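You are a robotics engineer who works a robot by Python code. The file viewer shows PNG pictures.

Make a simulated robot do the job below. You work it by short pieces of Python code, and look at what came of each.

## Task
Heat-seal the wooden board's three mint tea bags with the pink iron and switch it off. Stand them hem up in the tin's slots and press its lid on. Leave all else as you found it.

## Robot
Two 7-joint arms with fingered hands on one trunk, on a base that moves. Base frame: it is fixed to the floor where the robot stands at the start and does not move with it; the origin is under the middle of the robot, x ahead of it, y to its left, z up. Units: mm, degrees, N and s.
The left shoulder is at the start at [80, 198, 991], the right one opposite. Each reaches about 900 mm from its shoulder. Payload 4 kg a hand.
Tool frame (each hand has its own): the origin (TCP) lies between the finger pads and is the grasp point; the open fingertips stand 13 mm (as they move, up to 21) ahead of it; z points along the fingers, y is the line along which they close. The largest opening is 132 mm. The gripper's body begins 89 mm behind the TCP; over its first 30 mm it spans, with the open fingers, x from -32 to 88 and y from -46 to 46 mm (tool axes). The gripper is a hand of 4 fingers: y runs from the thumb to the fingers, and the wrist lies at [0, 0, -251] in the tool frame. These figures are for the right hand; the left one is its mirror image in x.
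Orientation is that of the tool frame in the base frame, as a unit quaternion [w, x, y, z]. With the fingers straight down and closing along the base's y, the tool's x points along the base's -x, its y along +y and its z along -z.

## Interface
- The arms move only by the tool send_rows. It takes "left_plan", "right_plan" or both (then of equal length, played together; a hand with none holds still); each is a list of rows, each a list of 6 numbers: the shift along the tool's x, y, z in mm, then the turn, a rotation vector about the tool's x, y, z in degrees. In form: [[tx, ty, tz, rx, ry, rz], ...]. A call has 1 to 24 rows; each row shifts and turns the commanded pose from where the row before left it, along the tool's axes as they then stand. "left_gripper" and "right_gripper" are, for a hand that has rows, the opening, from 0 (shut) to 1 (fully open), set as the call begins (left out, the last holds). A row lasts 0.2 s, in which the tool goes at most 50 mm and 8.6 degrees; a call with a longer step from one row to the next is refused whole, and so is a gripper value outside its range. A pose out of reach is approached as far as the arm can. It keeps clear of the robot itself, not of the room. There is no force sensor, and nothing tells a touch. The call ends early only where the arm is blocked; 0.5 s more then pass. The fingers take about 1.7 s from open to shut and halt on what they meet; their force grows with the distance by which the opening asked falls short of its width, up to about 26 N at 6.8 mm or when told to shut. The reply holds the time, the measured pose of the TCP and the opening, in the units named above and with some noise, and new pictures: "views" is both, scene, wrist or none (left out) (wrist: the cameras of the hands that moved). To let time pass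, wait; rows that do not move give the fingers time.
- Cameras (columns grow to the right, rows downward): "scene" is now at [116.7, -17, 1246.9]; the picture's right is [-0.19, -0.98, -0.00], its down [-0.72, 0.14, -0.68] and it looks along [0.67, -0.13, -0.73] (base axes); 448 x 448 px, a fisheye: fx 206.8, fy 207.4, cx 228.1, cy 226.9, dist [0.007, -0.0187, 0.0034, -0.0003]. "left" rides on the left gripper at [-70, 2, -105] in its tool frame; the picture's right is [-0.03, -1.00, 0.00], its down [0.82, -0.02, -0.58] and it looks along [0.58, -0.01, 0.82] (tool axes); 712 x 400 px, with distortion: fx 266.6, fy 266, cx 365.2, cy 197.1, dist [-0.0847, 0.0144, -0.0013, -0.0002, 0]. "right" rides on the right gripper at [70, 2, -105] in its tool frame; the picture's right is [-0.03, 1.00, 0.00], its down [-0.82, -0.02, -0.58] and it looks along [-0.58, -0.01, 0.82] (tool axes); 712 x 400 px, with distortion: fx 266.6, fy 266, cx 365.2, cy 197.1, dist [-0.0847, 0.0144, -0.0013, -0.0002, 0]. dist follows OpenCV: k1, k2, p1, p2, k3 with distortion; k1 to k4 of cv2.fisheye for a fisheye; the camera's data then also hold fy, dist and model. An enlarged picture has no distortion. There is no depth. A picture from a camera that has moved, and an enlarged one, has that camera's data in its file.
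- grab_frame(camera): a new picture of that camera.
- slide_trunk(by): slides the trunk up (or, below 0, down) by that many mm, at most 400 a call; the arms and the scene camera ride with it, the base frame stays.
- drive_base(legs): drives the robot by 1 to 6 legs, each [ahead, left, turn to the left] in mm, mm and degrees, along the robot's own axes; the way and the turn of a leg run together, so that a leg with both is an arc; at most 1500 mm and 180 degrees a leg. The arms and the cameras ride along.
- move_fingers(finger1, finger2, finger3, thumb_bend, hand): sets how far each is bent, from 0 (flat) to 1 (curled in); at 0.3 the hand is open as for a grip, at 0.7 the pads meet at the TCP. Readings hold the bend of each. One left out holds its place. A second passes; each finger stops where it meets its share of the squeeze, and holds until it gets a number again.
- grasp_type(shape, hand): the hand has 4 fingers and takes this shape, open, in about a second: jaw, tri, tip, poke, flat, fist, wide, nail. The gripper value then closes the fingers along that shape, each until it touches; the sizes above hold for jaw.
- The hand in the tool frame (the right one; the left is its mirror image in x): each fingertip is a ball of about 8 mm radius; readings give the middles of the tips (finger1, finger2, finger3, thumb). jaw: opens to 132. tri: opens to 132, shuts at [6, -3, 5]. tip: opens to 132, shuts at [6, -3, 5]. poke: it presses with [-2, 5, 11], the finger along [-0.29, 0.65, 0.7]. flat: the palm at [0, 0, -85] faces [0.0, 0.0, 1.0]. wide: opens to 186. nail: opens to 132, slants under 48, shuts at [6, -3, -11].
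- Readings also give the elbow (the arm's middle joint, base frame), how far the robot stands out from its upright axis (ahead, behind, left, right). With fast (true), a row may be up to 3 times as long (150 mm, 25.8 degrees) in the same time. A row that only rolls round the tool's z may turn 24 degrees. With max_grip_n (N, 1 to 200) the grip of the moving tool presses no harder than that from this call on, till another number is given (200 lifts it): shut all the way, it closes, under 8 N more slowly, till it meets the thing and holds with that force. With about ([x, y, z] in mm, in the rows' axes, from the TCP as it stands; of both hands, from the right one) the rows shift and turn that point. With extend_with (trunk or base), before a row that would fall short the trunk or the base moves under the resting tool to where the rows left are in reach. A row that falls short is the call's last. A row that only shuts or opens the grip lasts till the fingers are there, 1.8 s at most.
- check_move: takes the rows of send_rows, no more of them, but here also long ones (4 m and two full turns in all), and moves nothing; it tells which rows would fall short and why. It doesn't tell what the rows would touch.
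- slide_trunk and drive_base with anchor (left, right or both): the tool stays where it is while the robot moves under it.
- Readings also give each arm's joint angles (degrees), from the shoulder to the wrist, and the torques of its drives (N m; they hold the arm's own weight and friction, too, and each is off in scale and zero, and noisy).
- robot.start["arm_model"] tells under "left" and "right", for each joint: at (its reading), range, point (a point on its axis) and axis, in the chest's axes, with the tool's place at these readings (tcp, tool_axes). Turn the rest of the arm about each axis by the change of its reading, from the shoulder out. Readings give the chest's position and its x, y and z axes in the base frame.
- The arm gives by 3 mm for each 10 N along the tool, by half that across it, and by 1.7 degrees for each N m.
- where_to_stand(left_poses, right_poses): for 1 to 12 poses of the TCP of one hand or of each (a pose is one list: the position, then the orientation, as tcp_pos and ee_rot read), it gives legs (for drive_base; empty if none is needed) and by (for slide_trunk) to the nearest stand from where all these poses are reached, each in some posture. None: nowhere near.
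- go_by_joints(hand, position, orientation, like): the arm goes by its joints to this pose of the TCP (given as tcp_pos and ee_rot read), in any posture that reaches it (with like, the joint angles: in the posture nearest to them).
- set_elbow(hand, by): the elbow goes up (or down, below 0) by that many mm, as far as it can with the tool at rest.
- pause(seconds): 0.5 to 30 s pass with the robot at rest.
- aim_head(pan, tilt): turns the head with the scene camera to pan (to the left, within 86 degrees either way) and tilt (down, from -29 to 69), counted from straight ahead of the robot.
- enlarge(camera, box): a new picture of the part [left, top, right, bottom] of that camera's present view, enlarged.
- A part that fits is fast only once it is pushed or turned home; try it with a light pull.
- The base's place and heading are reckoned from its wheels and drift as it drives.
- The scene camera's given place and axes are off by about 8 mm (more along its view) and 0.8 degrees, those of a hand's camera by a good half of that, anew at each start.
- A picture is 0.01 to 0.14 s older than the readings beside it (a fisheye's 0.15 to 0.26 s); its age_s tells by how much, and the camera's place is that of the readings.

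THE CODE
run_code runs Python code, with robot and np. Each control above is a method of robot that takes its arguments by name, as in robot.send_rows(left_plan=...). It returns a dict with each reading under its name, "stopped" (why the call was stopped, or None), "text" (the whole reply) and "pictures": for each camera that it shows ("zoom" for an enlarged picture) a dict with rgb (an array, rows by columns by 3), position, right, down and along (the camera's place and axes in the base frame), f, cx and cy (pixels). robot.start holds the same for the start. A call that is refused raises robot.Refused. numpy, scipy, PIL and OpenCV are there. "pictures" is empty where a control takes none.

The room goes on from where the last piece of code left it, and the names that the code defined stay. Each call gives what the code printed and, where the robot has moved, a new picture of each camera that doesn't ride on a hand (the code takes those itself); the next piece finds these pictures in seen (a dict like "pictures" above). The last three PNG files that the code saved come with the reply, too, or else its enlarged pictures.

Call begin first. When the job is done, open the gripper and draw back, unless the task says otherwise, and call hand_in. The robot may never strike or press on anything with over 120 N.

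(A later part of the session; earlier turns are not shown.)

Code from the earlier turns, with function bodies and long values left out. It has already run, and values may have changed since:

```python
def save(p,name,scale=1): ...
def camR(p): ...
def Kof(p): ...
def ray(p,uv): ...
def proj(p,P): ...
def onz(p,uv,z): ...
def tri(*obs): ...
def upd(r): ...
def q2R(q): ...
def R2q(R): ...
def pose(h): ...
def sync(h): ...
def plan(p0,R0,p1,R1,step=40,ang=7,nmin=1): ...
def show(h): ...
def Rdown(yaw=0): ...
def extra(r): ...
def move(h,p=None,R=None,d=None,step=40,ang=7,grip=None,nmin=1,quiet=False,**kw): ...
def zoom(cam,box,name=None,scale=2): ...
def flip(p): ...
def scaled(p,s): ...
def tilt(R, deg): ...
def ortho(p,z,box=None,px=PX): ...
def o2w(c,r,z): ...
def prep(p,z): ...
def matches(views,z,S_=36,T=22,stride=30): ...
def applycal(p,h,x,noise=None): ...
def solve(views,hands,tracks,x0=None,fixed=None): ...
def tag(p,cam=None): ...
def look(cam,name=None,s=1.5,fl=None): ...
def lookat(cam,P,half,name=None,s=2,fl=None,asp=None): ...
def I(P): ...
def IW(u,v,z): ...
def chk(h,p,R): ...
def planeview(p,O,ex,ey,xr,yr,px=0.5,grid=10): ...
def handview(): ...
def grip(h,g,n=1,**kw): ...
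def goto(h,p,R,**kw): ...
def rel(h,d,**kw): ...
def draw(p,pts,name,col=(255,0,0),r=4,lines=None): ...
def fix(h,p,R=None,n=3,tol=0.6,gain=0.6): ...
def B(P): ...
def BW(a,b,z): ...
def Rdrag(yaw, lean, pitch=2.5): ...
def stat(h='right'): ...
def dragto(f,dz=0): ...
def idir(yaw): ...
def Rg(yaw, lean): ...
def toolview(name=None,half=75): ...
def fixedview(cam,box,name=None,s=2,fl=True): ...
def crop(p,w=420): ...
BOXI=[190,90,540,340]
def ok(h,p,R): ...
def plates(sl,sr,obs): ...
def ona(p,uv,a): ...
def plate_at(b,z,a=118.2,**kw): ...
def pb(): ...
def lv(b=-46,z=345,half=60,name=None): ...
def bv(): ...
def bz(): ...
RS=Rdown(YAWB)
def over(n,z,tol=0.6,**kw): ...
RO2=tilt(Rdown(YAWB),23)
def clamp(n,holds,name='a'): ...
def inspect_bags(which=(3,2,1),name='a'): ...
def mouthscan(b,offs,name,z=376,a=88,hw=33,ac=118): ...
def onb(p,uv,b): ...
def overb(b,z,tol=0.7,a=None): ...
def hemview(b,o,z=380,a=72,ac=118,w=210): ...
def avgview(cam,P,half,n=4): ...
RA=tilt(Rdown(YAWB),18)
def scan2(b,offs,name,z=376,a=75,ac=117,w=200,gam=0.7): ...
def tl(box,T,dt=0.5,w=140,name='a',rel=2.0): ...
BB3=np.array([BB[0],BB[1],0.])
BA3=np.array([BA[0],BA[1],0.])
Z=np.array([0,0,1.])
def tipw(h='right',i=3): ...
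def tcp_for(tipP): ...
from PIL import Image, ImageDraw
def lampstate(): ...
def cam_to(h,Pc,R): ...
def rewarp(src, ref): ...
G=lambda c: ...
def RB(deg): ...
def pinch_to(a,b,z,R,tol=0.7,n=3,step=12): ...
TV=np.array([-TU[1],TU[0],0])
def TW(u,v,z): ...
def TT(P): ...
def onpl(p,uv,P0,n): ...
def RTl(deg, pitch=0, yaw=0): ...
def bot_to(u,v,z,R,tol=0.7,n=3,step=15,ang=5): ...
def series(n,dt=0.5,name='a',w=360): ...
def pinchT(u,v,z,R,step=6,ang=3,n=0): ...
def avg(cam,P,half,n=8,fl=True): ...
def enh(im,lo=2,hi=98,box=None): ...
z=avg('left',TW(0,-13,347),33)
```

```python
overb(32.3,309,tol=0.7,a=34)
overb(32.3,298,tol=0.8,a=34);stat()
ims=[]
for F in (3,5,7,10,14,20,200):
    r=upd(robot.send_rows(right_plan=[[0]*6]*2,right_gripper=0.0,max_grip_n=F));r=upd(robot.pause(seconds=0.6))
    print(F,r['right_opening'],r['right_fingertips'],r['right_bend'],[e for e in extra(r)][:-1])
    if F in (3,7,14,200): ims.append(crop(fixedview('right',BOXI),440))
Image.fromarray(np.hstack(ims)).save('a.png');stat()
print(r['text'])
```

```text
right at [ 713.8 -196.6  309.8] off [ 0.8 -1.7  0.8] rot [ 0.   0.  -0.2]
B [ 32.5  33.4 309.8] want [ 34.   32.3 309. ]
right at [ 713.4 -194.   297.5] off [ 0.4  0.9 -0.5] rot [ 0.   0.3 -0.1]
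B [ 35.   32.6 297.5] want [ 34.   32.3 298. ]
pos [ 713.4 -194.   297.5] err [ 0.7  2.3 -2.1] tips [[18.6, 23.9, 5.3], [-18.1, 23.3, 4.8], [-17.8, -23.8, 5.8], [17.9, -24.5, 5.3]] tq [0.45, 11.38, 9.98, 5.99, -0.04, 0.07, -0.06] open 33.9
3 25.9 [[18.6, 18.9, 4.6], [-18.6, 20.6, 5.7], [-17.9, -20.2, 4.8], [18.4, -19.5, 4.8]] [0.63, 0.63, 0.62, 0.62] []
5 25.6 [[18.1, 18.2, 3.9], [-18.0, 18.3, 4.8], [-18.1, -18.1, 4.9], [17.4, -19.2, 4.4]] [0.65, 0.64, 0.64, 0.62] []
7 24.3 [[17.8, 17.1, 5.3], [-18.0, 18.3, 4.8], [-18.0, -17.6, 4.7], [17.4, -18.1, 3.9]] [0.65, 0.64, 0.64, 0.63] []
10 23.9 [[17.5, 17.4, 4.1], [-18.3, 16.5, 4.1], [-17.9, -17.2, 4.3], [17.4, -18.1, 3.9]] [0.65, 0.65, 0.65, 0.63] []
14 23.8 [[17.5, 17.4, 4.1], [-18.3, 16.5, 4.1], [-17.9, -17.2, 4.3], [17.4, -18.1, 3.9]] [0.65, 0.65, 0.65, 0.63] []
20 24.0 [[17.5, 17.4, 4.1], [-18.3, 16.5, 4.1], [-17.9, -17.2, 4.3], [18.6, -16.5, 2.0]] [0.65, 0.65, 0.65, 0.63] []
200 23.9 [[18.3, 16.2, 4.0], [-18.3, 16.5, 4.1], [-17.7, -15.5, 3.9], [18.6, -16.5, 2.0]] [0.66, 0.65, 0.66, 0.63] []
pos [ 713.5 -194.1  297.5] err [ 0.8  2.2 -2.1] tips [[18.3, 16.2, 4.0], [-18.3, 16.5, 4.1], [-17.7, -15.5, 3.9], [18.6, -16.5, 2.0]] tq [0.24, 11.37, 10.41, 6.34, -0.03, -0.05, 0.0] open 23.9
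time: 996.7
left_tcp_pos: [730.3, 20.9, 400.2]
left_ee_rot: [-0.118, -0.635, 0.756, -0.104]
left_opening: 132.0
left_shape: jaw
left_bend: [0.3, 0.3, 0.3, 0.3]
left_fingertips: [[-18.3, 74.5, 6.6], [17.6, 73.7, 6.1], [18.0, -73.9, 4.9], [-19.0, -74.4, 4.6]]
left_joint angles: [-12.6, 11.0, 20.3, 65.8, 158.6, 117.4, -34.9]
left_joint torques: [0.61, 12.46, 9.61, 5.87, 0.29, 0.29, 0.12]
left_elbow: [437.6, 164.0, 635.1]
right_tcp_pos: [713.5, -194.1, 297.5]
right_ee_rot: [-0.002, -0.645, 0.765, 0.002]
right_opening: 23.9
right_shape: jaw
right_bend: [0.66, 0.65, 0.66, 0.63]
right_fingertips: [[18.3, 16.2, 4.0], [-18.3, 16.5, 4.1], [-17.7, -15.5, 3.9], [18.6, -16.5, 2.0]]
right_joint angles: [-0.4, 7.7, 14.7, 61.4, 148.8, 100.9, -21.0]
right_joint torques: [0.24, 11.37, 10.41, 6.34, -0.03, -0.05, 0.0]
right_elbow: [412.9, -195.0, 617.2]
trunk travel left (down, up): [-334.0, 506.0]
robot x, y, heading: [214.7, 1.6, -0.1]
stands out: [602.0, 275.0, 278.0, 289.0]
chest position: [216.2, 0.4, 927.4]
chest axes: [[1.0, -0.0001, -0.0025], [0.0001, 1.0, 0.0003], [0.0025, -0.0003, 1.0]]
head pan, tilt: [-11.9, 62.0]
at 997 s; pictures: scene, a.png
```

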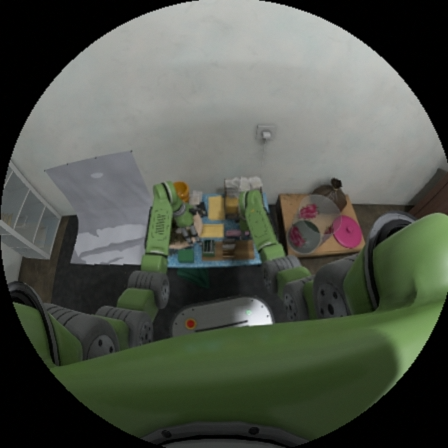

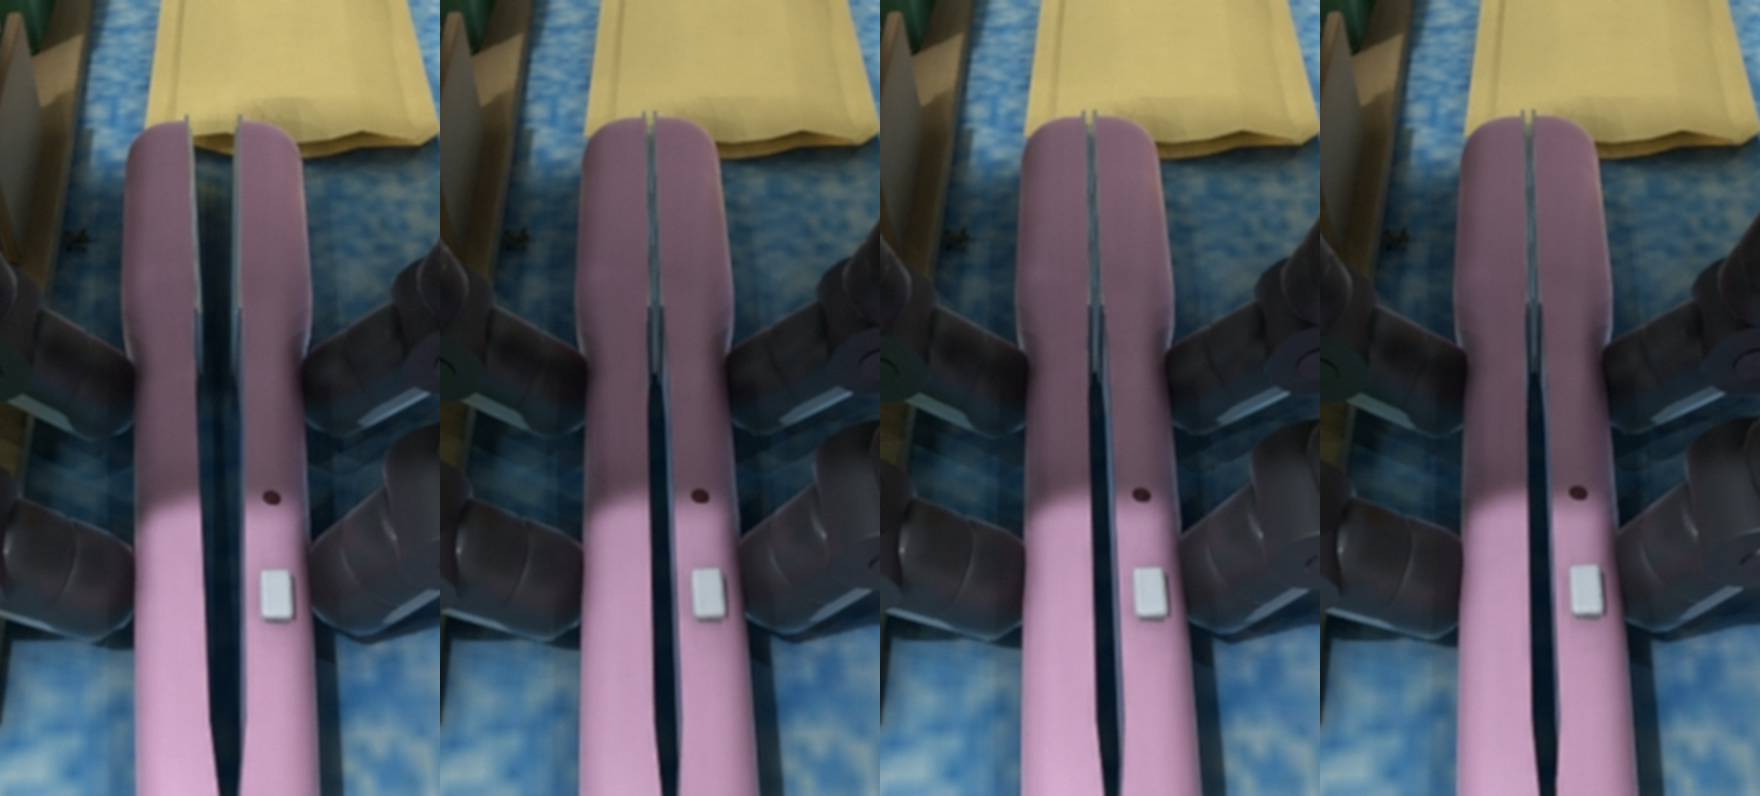

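```python
r=grip('right',0.0,max_grip_n=7)
r=grip('right',0.0,max_grip_n=3);upd(robot.pause(seconds=1.0))
r=grip('right',33/132,n=3)
i0=fixedview('right',BOXI)
for dz,db in [(7,-0.3),(9,-1.7),(18,-4),(70,-6)]:
    move('right',d=dz*Z+db*BB3,step=25,quiet=True)
i1=fixedview('right',BOXI)
move('right',BW(20,-46,420),RS,quiet=True)
r=grip('right',22/132,n=2,max_grip_n=200);r=grip('right',13/132,n=3)
move('left',BW(290,-40,400),RO2,quiet=True)
move('right',BW(117,-52,400),RS,quiet=True)
pinch_to(117,-52,372,RB(6))
Image.fromarray(np.hstack([crop(i0,600),crop(i1,600)])).save('c.png')
save(lv(-45,350,60),'a.png')
pR=lookat('right',BW(117,-48,350),55,'b')
```

```text
open 24.4 bend [0.65, 0.65, 0.65, 0.62] [[18.5, 17.3, 4.1], [-17.9, 16.7, 5.2], [-18.0, -17.4, 3.8], [18.6, -16.2, 3.6]] []
open 24.9 bend [0.65, 0.64, 0.64, 0.62] [[18.5, 17.3, 4.1], [-17.6, 18.3, 5.4], [-17.3, -17.8, 5.3], [18.7, -19.8, 4.1]] []
open 32.4 bend [0.62, 0.61, 0.6, 0.6] [[18.1, 22.5, 5.2], [-18.6, 24.0, 5.4], [-18.1, -24.8, 4.4], [18.5, -23.0, 5.1]] []
open 19.3 bend [0.7, 0.7, 0.7, 0.64] [[17.1, 11.2, 2.5], [-18.2, 10.4, 2.8], [-17.9, -10.2, 3.8], [17.7, -14.9, 3.2]] []
open 12.5 bend [0.66, 0.66, 0.66, 0.66] [[18.8, 14.1, 5.4], [-17.9, 13.9, 5.2], [-17.7, -14.1, 5.3], [17.8, -13.5, 5.2]] []
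right at [643.  -99.7 375.3] off [-0.2 -0.7 -1.7] rot [-0.2 -0.1  0.1]
pinch point [116.2 -52.  370.3]
at 1011 s; pictures: scene, c.png, a.png, b.png
```

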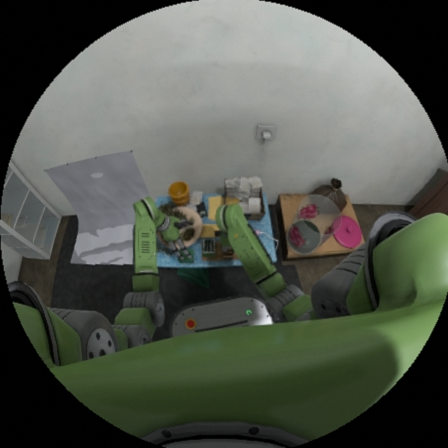

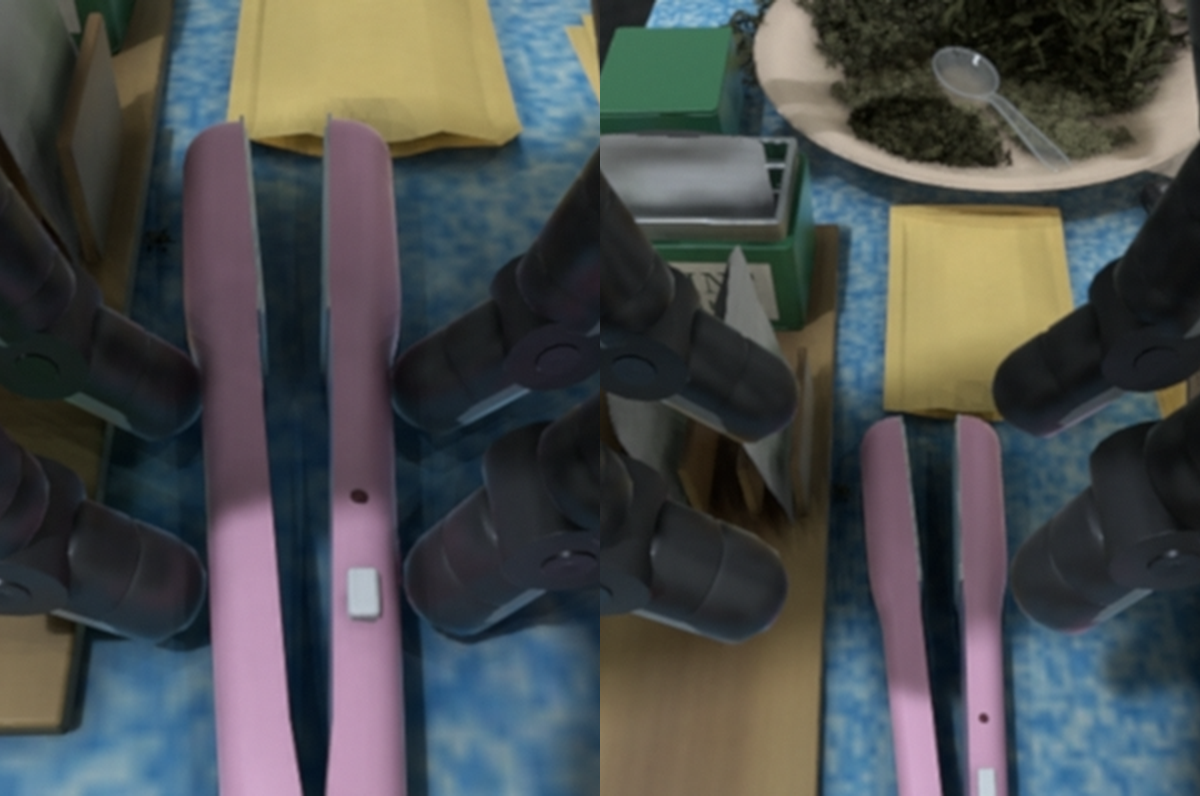

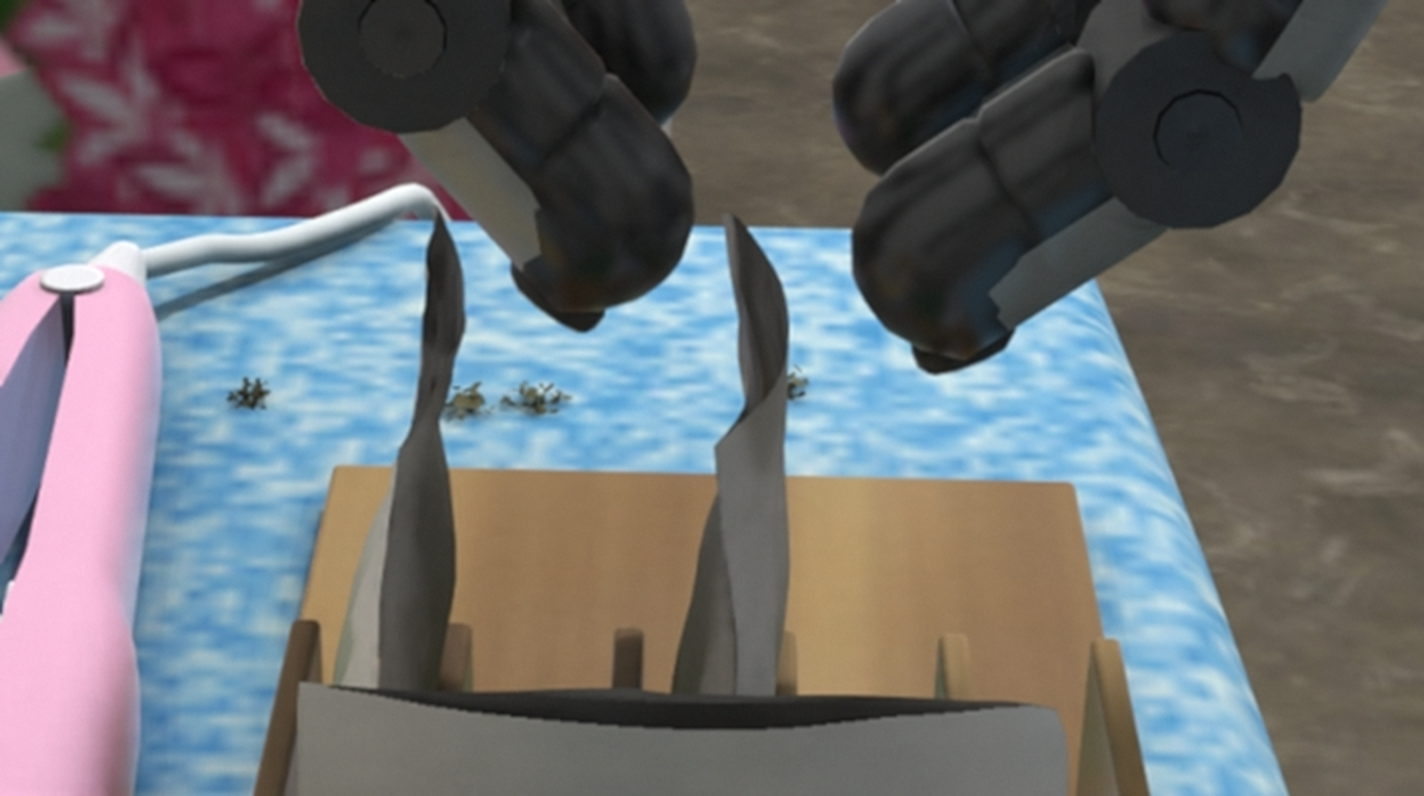

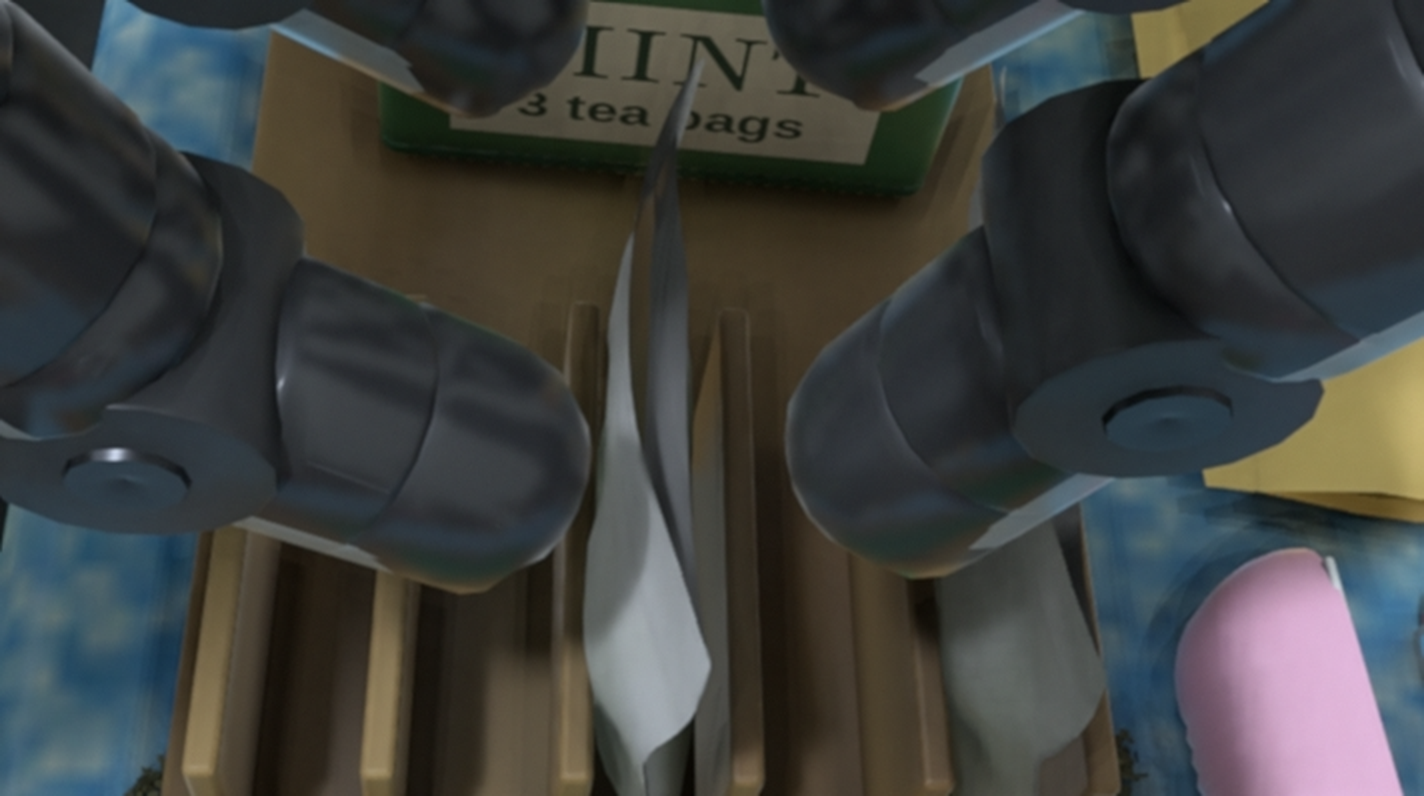

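```python
R14=RB(14)
pinch_to(117,-52.5,366,R14,n=2)
pinch_to(117,-52.5,355,R14,n=1,tol=1.0)
i0=lv(-45,345,55)
pinch_to(117,-52.5,346,R14,n=1,tol=1.0)
i1=lv(-45,345,55)
Image.fromarray(np.vstack([i0['rgb'][:620],i1['rgb'][:620]]).astype(np.uint8)).save('a.png')
pR=lookat('right',BW(117,-48,345),55,'b')
```

```text
right at [642.1 -99.  371.3] off [ 0.1 -0.2  0.4] rot [ 0.3 -0.1 -0.3]
pinch point [116.8 -52.4 366.5]
right at [642.8 -99.  360.5] off [ 0.8 -0.2  0.6] rot [ 0.  -0.  -0.1]
pinch point [116.9 -51.7 355.6]
right at [642.7 -97.6 348.3] off [ 0.7  1.2 -2.6] rot [-0.1 -0.  -0.1]
pinch point [118.2 -52.  343.4]
at 1015 s; pictures: scene, a.png, b.png
```

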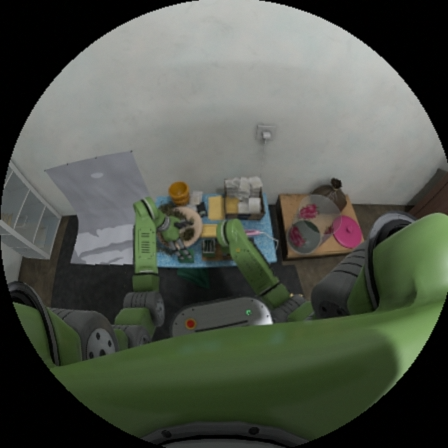

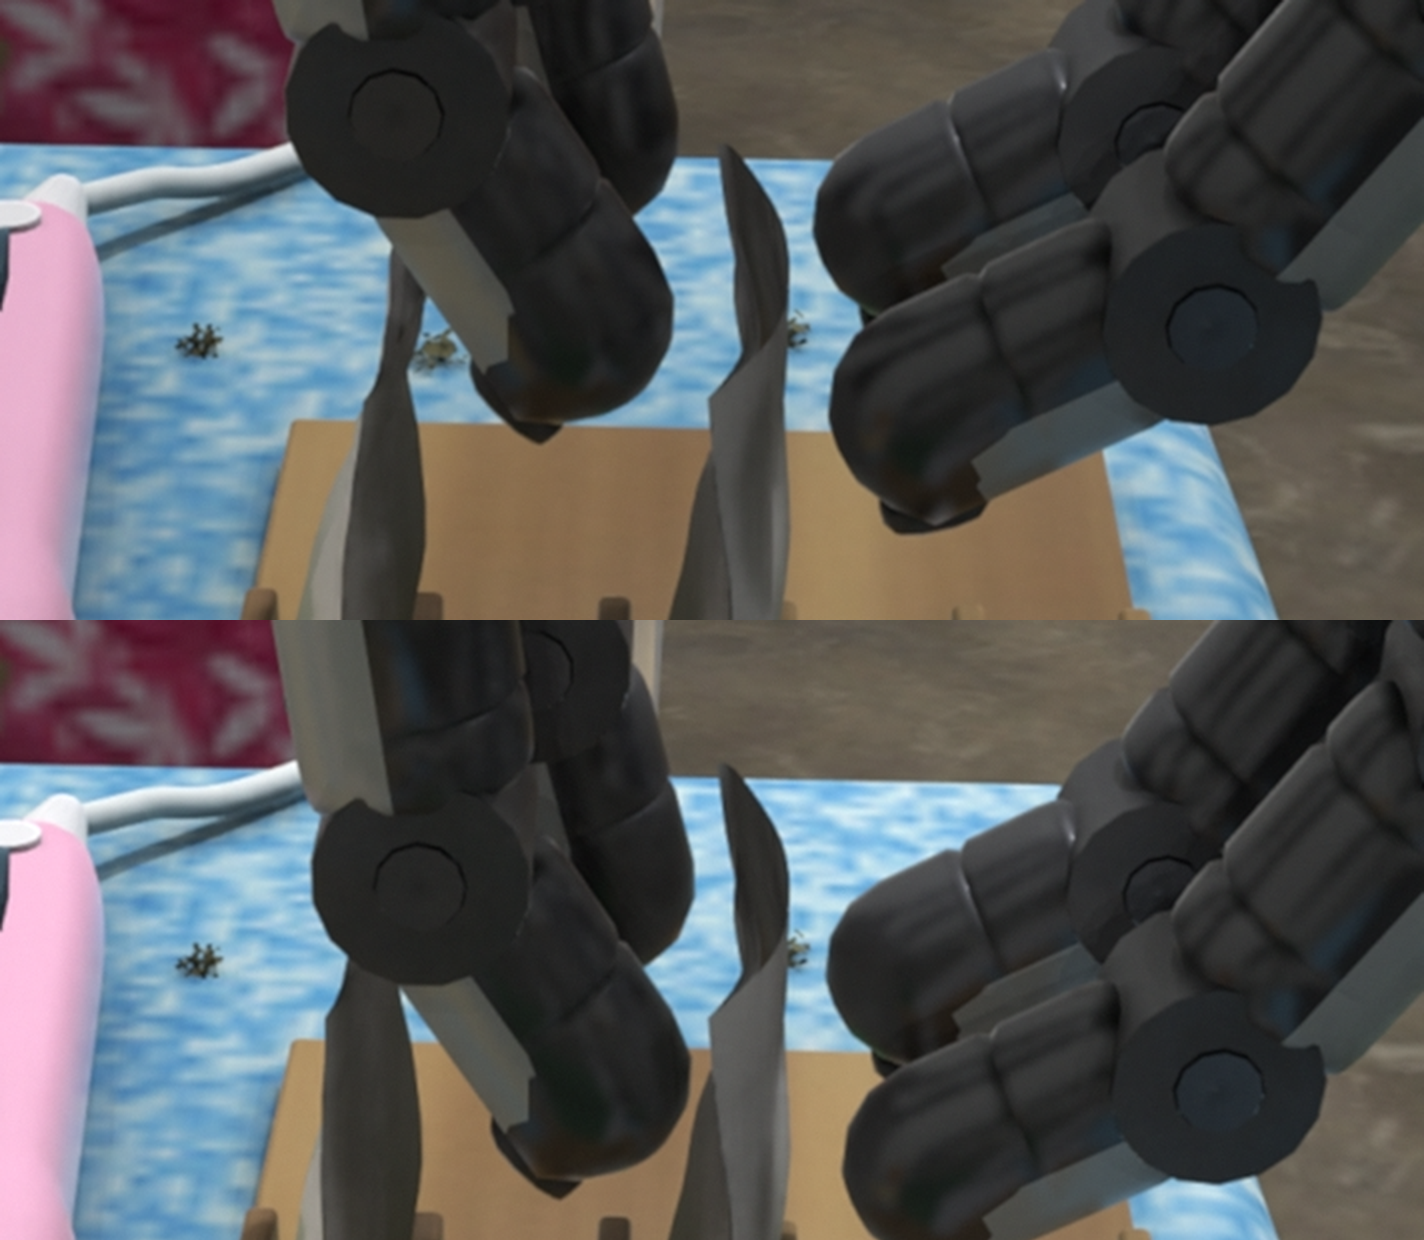

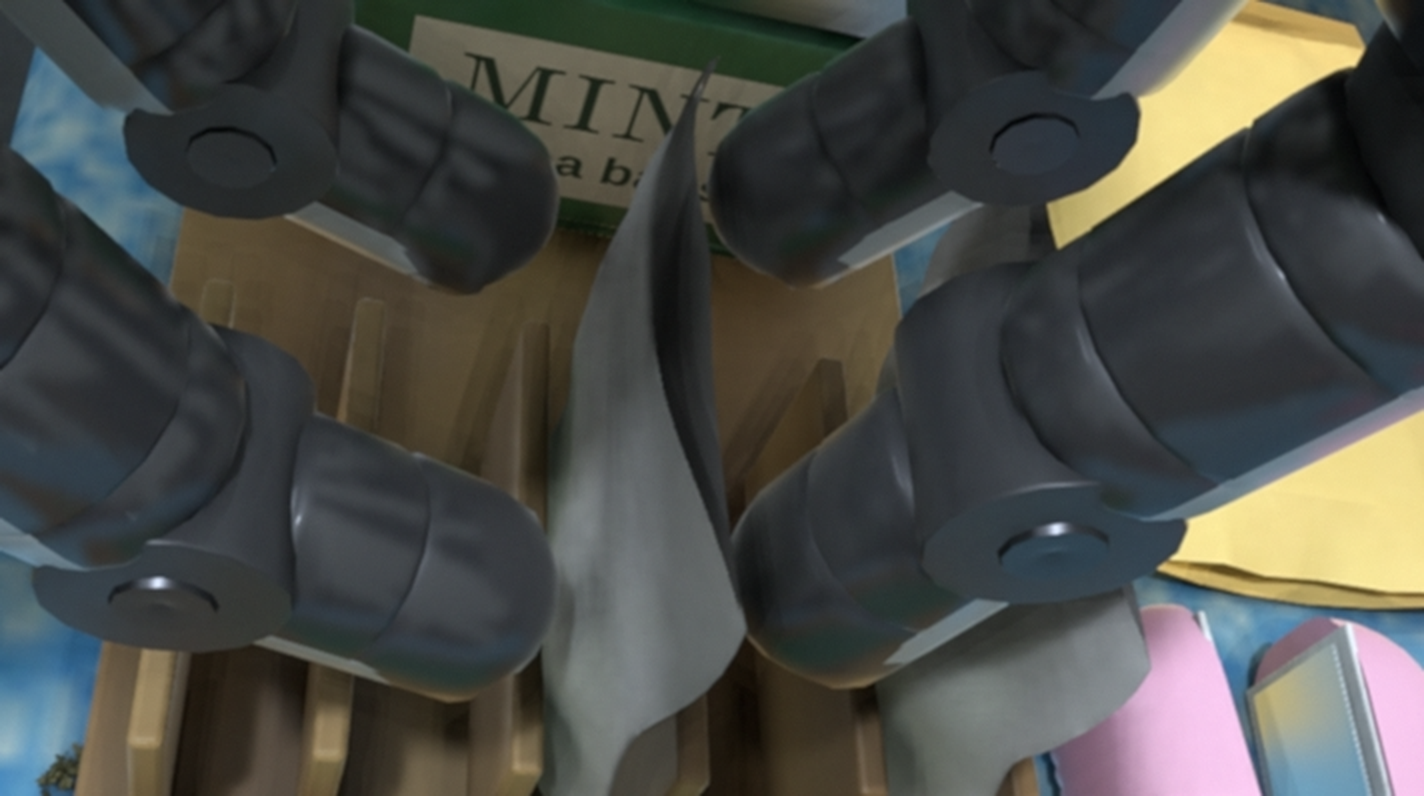

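```python
move('right',d=[0,0,4]-0.8*BA3,quiet=True);p_,R_=pose('right');print(B(p_+R_.apply([0,0,5])))
r=grip('right',0.0,n=2,max_grip_n=4);upd(robot.pause(seconds=0.5))
i0=lv(-45,345,55)
move('right',d=[0,0,18],quiet=True,step=6)
pinch_to(117,-52,385,RB(6),n=0,step=8)
i1=lv(-45,355,65)
pinch_to(117,-55,428,RS,n=0,step=15)
Image.fromarray(np.vstack([i0['rgb'][:620],i1['rgb']]).astype(np.uint8)).save('c.png')
move('left',BW(320,-50,420),RO2,quiet=True)
move('right',BW(130,-50,437),RTl(0),quiet=True,step=12,ang=7)
upd(robot.pause(seconds=0.5));stat()
pL=lookat('left',BW(130,-50,395),70,'a',fl=True)
pR=lookat('right',BW(130,-60,390),55,'b')
```

```text
[117.2 -53.7 348.7]
open 0.1 bend [0.69, 0.68, 0.68, 0.7] [[17.8, 8.5, 8.8], [-17.2, 9.1, 7.8], [-17.7, -7.7, 7.9], [17.9, -8.9, 6.8]] []
right at [643.6 -98.3 391.6] off [0.4 0.7 1.6] rot [ 0.3  0.  -0.1]
pinch point [117.7 -51.7 386.6]
right at [640.2 -99.4 432.4] off [-0.5 -0.9 -0.6] rot [ 0.2 -0.3 -0. ]
pinch point [116.1 -55.4 427.4]
pos [648.4 -84.5 434.9] err [ 0.6  2.1 -2.1] tips [[17.8, 7.5, 6.9], [-18.4, 8.3, 7.4], [-18.2, -8.2, 7.4], [18.4, -9.7, 7.9]] tq [0.16, 8.76, 9.67, 6.03, 0.01, 0.03, -0.03] open 0.1
at 1028 s; pictures: scene, c.png, a.png, b.png
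```

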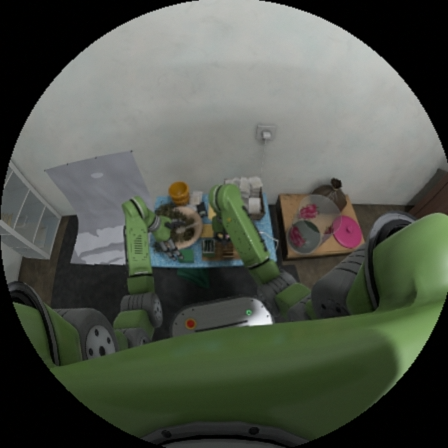

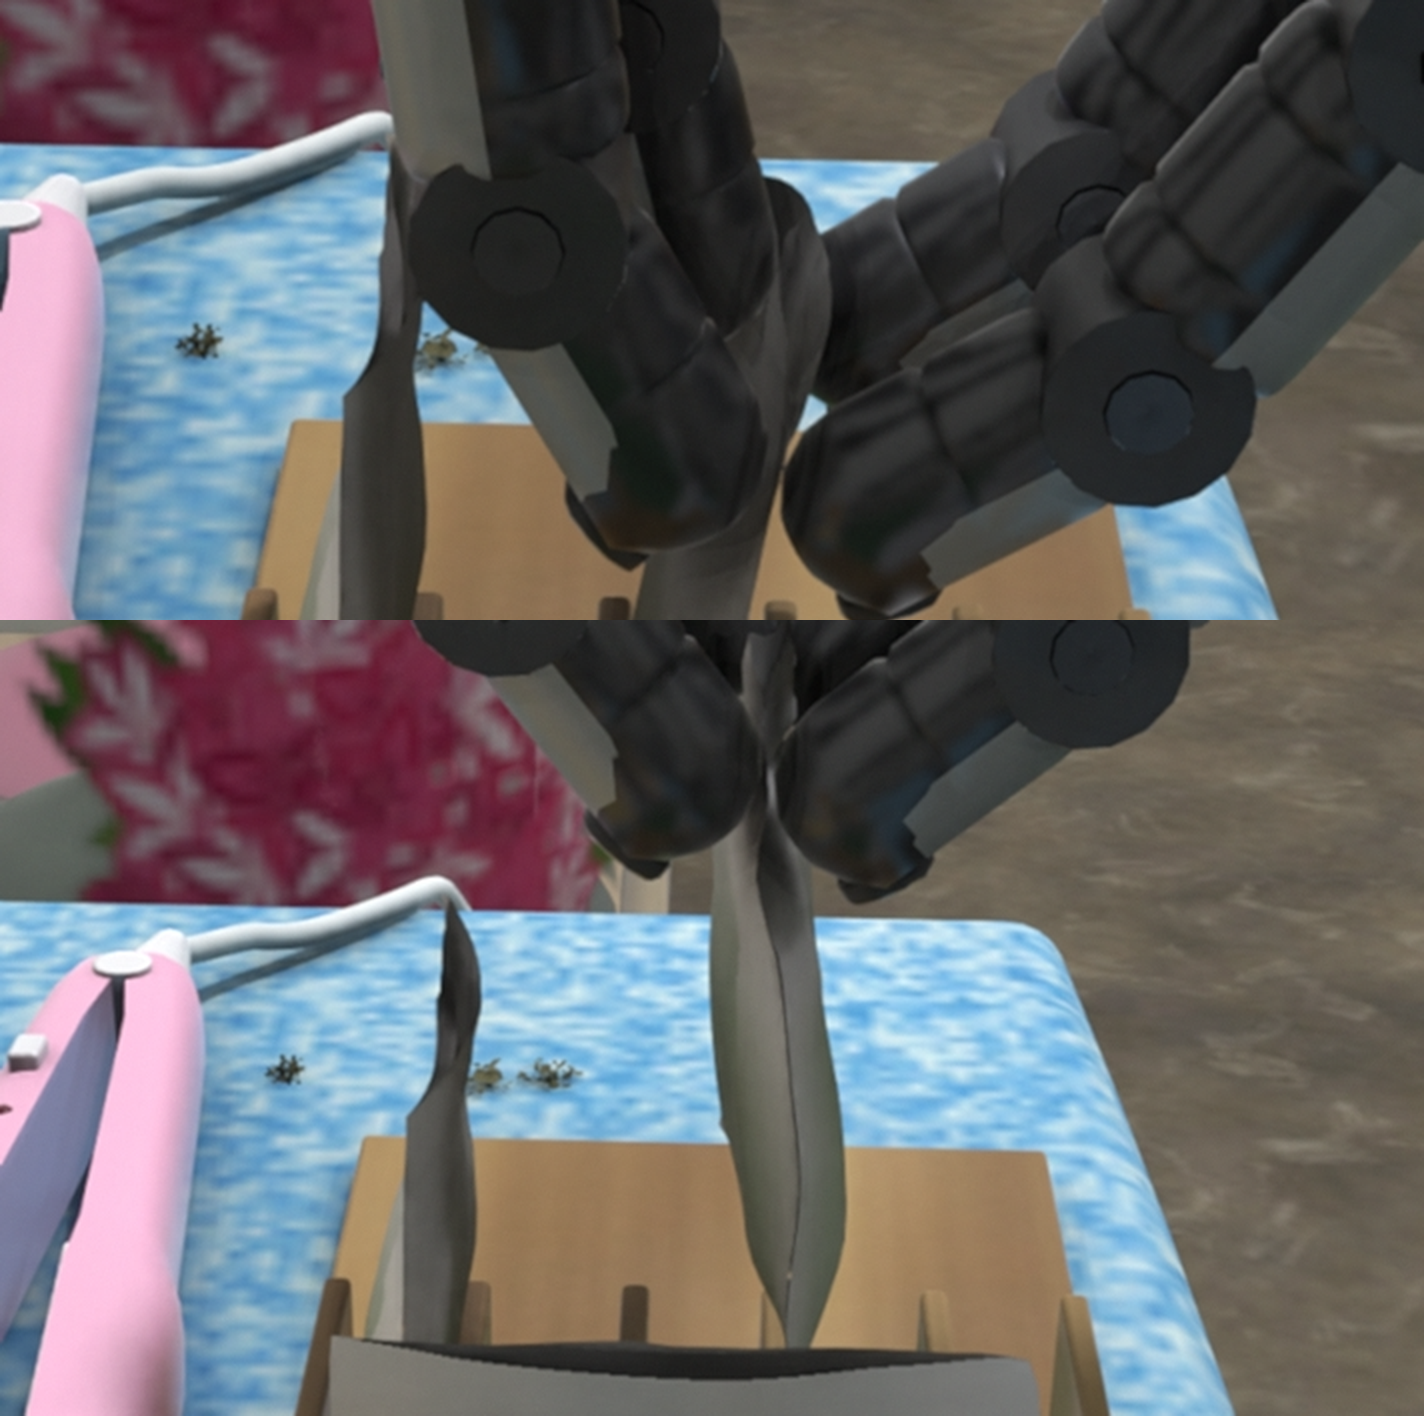

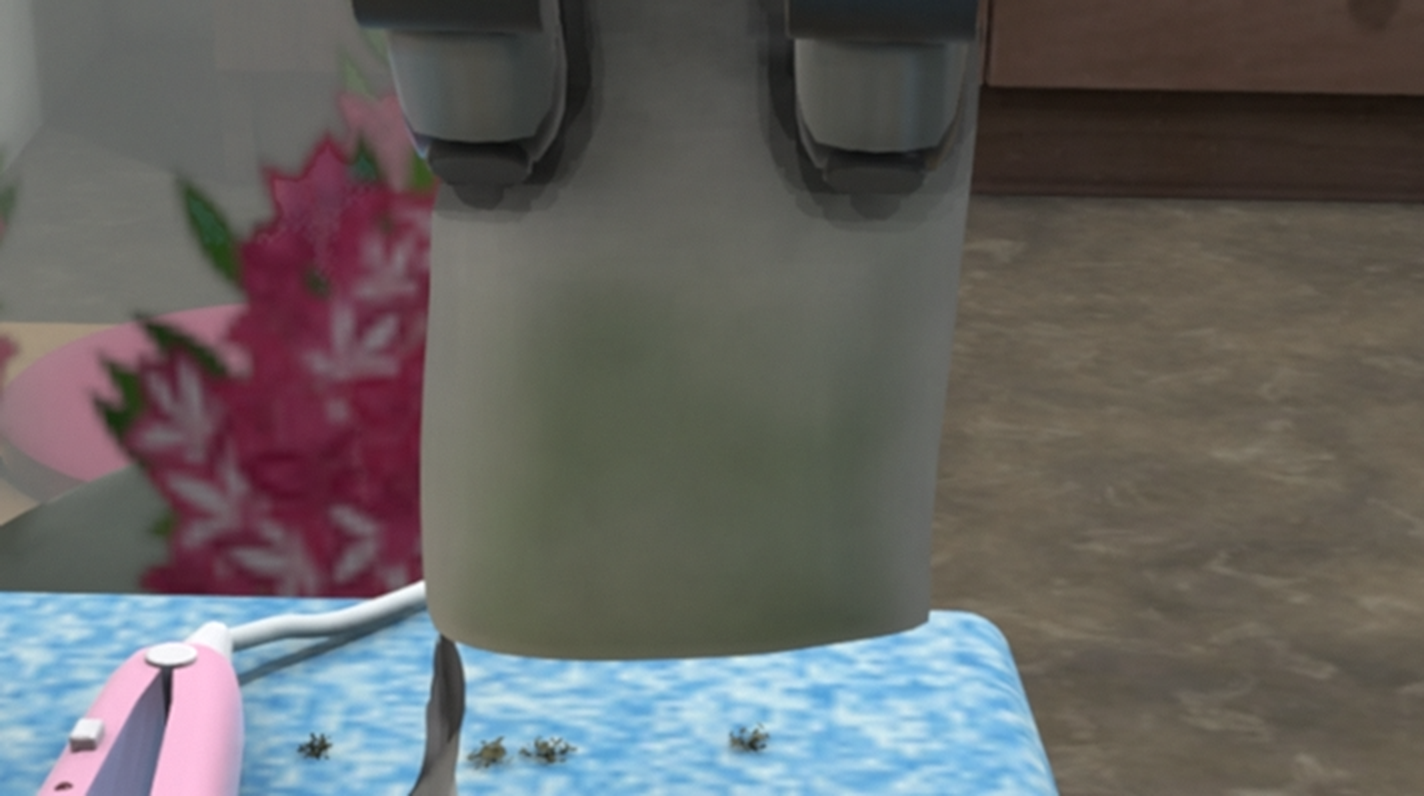

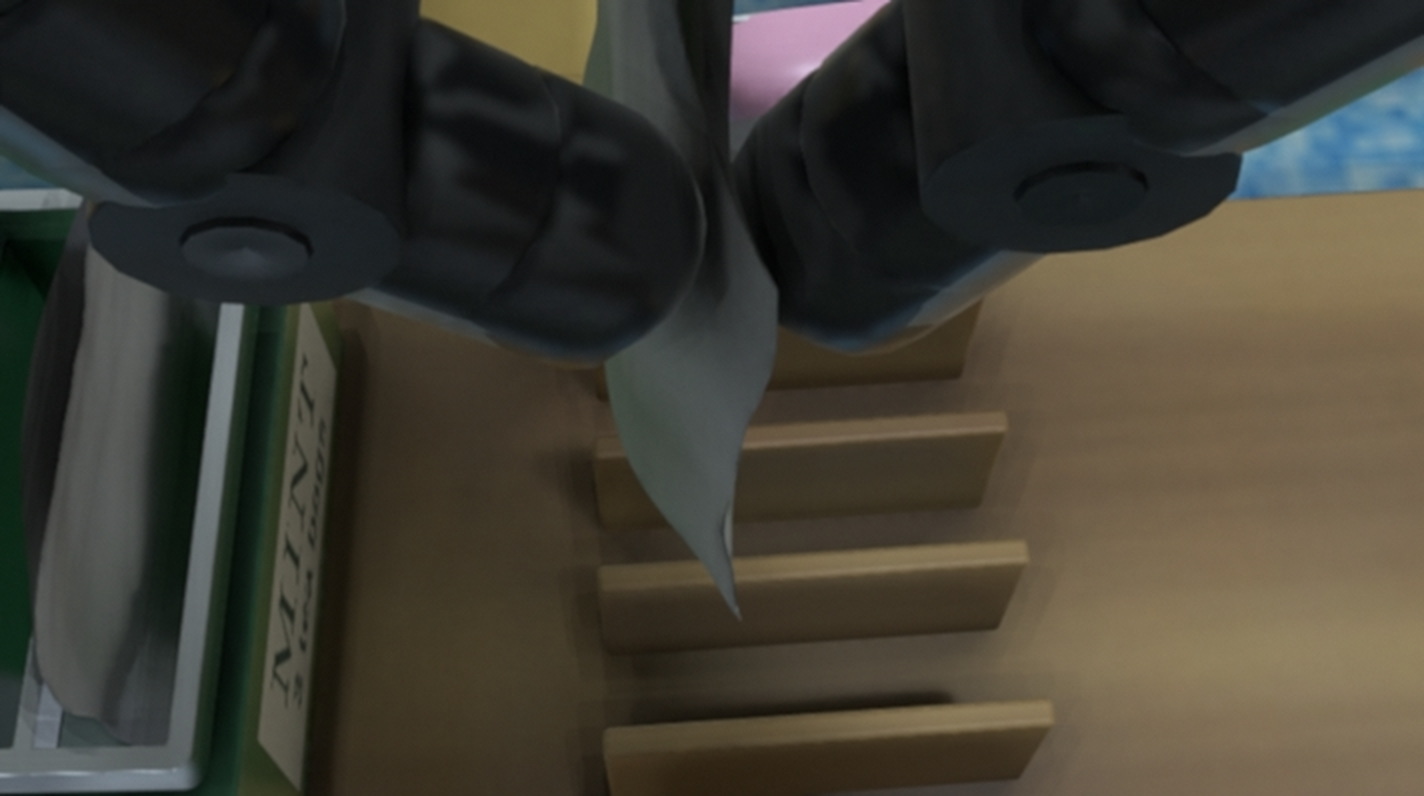

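```python
pt,Rt=pose('right')
P,e=tri((pR,(740,619)),(pL,(930,622)));nb=Rt.inv().apply(P-pt);print('near bottom tool',nb,e)
n=Rt.apply([0,1,0])
for uv in ((432,625),(424,480),(620,660),(940,420),(975,130)):
    print(uv,Rt.inv().apply(onpl(pL,uv,P,n)-pt))
fb=Rt.inv().apply(onpl(pL,(428,610),P,n)-pt)
bot=np.array([(nb[0]+fb[0])/2,nb[1]+1,nb[2]+1]);print(bot)
R2=RTl(0)
bot_to(0,-60,367,R2,n=0)
bot_to(0,2.5,367,R2,n=0)
bot_to(0,2.5,343,R2,n=2,step=8)
pL=lookat('left',TW(0,0,355),60,'a',fl=True)
pR=lookat('right',TW(-10,0,350),50,'b')
```

```text
near bottom tool [25.8 -4.8 63.9] [0.8 0.8]
(432, 625) [-26.1  -4.8  66.7]
(424, 480) [-26.4  -4.8  50.8]
(620, 660) [-6.  -4.8 69.8]
(940, 420) [26.3 -4.8 42.5]
(975, 130) [27.9 -4.8 14. ]
[-0.3 -3.8 64.9]
bottom at [ -1.4 -60.9 366.8] pinch [ -1.6 -57.  424.7]
bottom at [  1.3   3.5 364.6] pinch [  1.1   7.4 422.5]
right at [665.3 -10.8 409.7] off [-0.5  0.5  1.8] rot [-0.2 -0.3 -0.3]
bottom at [ -0.2   2.8 344.8] pinch [ -0.8   6.7 402.7]
at 1035 s; pictures: scene, a.png, b.png
```

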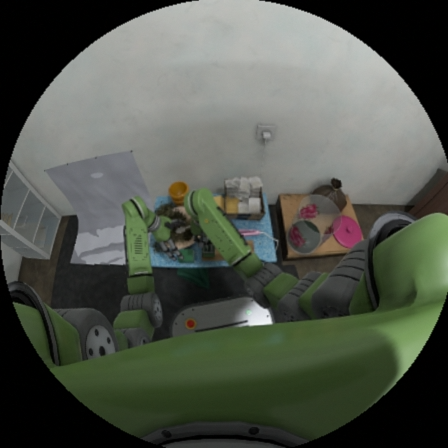

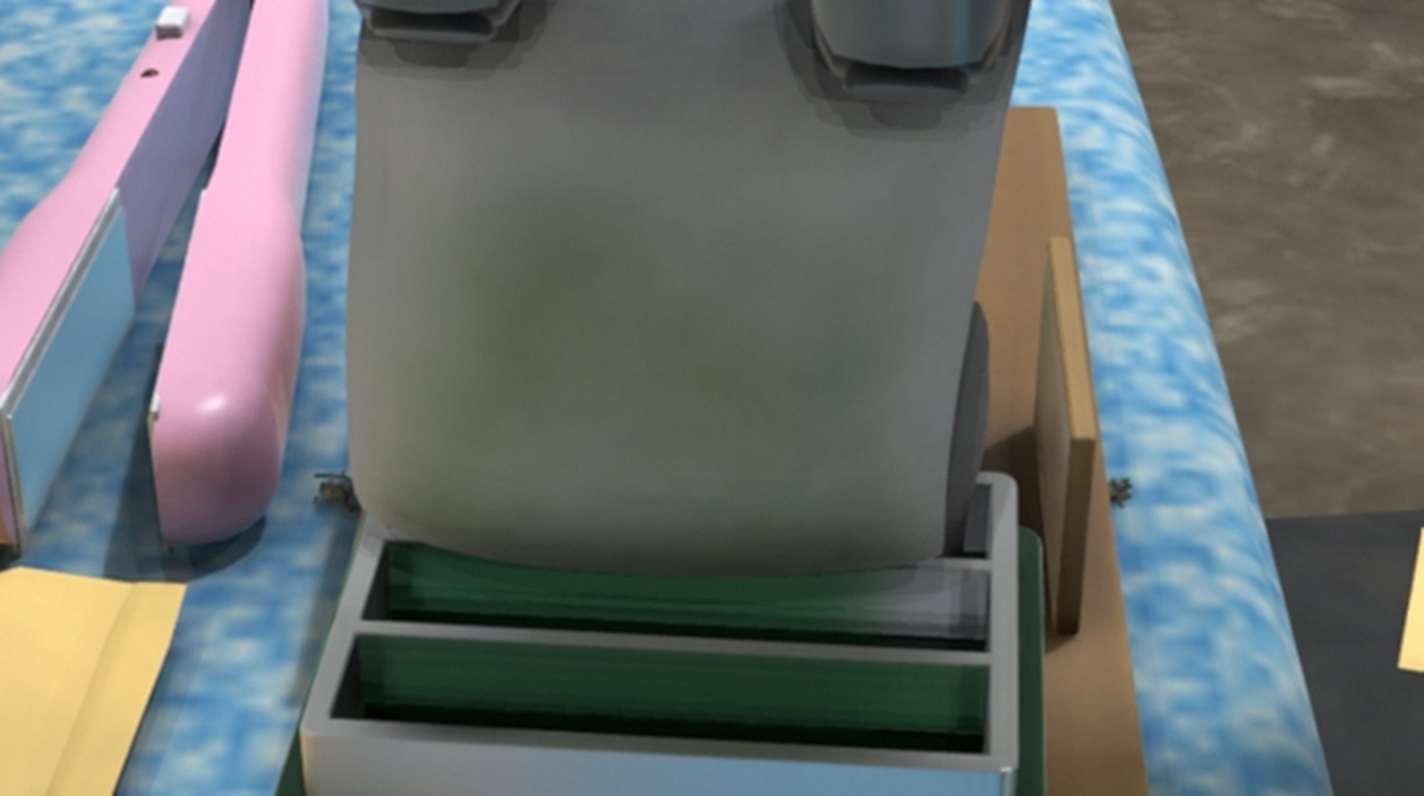

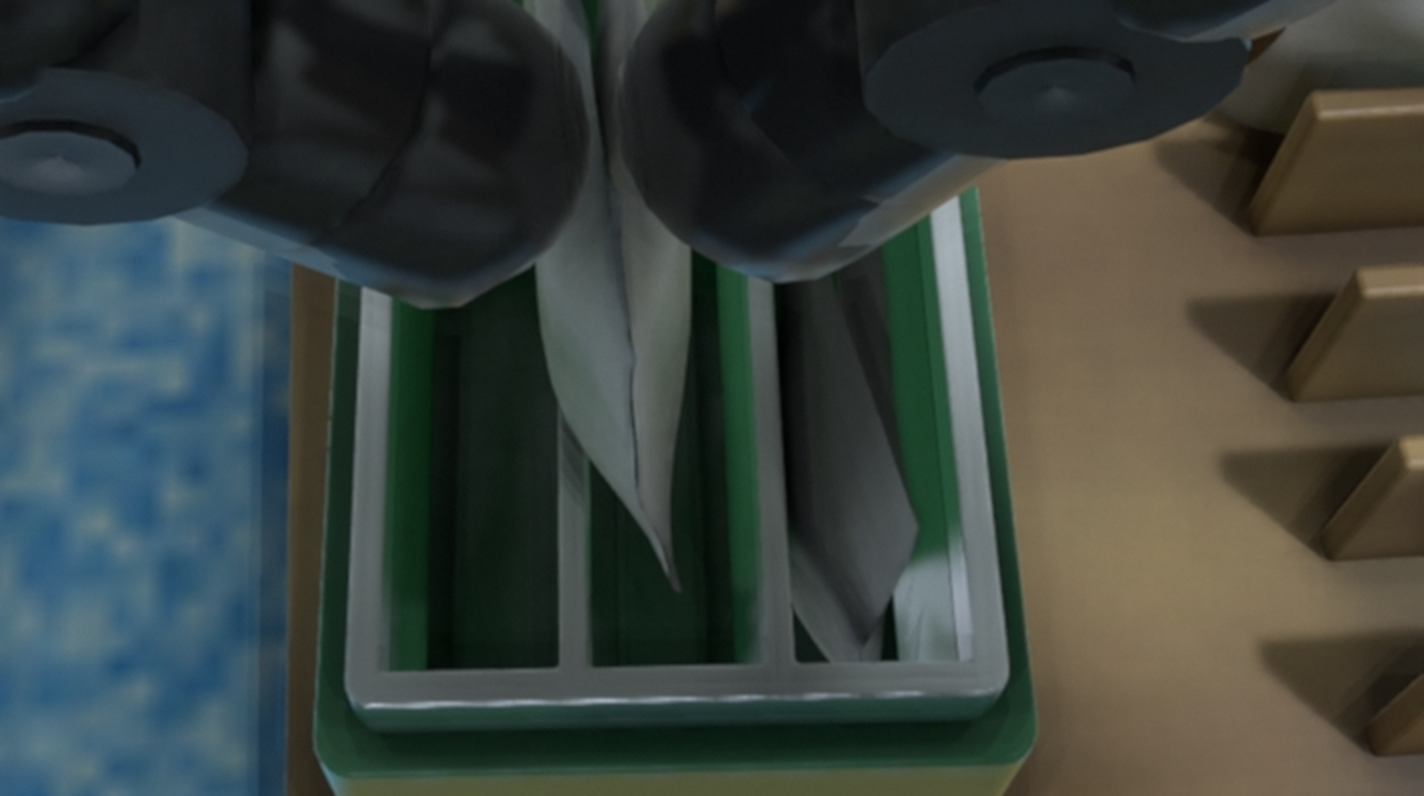

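```python
Q={}
for k,(u,v) in {'bag nb':((679,592),(943,554)),'nr':((762,662),(989,573)),'nl':((592,666),(988,650))}.items():
    P,e=tri((pR,u),(pL,v));Q[k]=TT(P);print(k,TT(P),e)
far=TT(onpl(pL,(352,470),TW(0,4,0),TV));fs=TT(onz(pL,(374,580),334));print(far,fs)
dv=(Q['nr'][1]+Q['nl'][1])/2-1.5-Q['bag nb'][1]
du=((Q['nr'][0]-Q['bag nb'][0])+(fs[0]-far[0]))/2
print(du,dv)
du=np.clip(du,-3,3);dv=np.clip(dv,-3,3)
p_,R_=pose('right');c=TT(p_+R_.apply([0,0,7]));print(c)
pinchT(c[0]+du,c[1]+dv,397,R2,n=1)
pinchT(c[0]+du,c[1]+dv-1,383,R2)
pL=lookat('left',TW(0,0,350),60,'a',fl=True)
pR=lookat('right',TW(-10,0,345),50,'b')
```

```text
bag nb [-23.9   2.1 339.9] [0.1 0.1]
nr [-27.8  -3.7 334.3] [0.6 0.6]
nl [-27.8   8.3 334.2] [0.6 0.6]
[ 29.1   4.  346.8] [ 28.    2.6 334. ]
-2.4756781762387625 -1.2876803835421815
[ -0.8   6.7 402.7]
right at [663.5 -12.  404.2] off [ 0.9 -0.5  0.2] rot [-0.3 -0.2  0.2]
pinch [ -2.3   5.1 397.2]
pinch [ -4.5   3.9 383. ]
at 1041 s; pictures: scene, a.png, b.png
```

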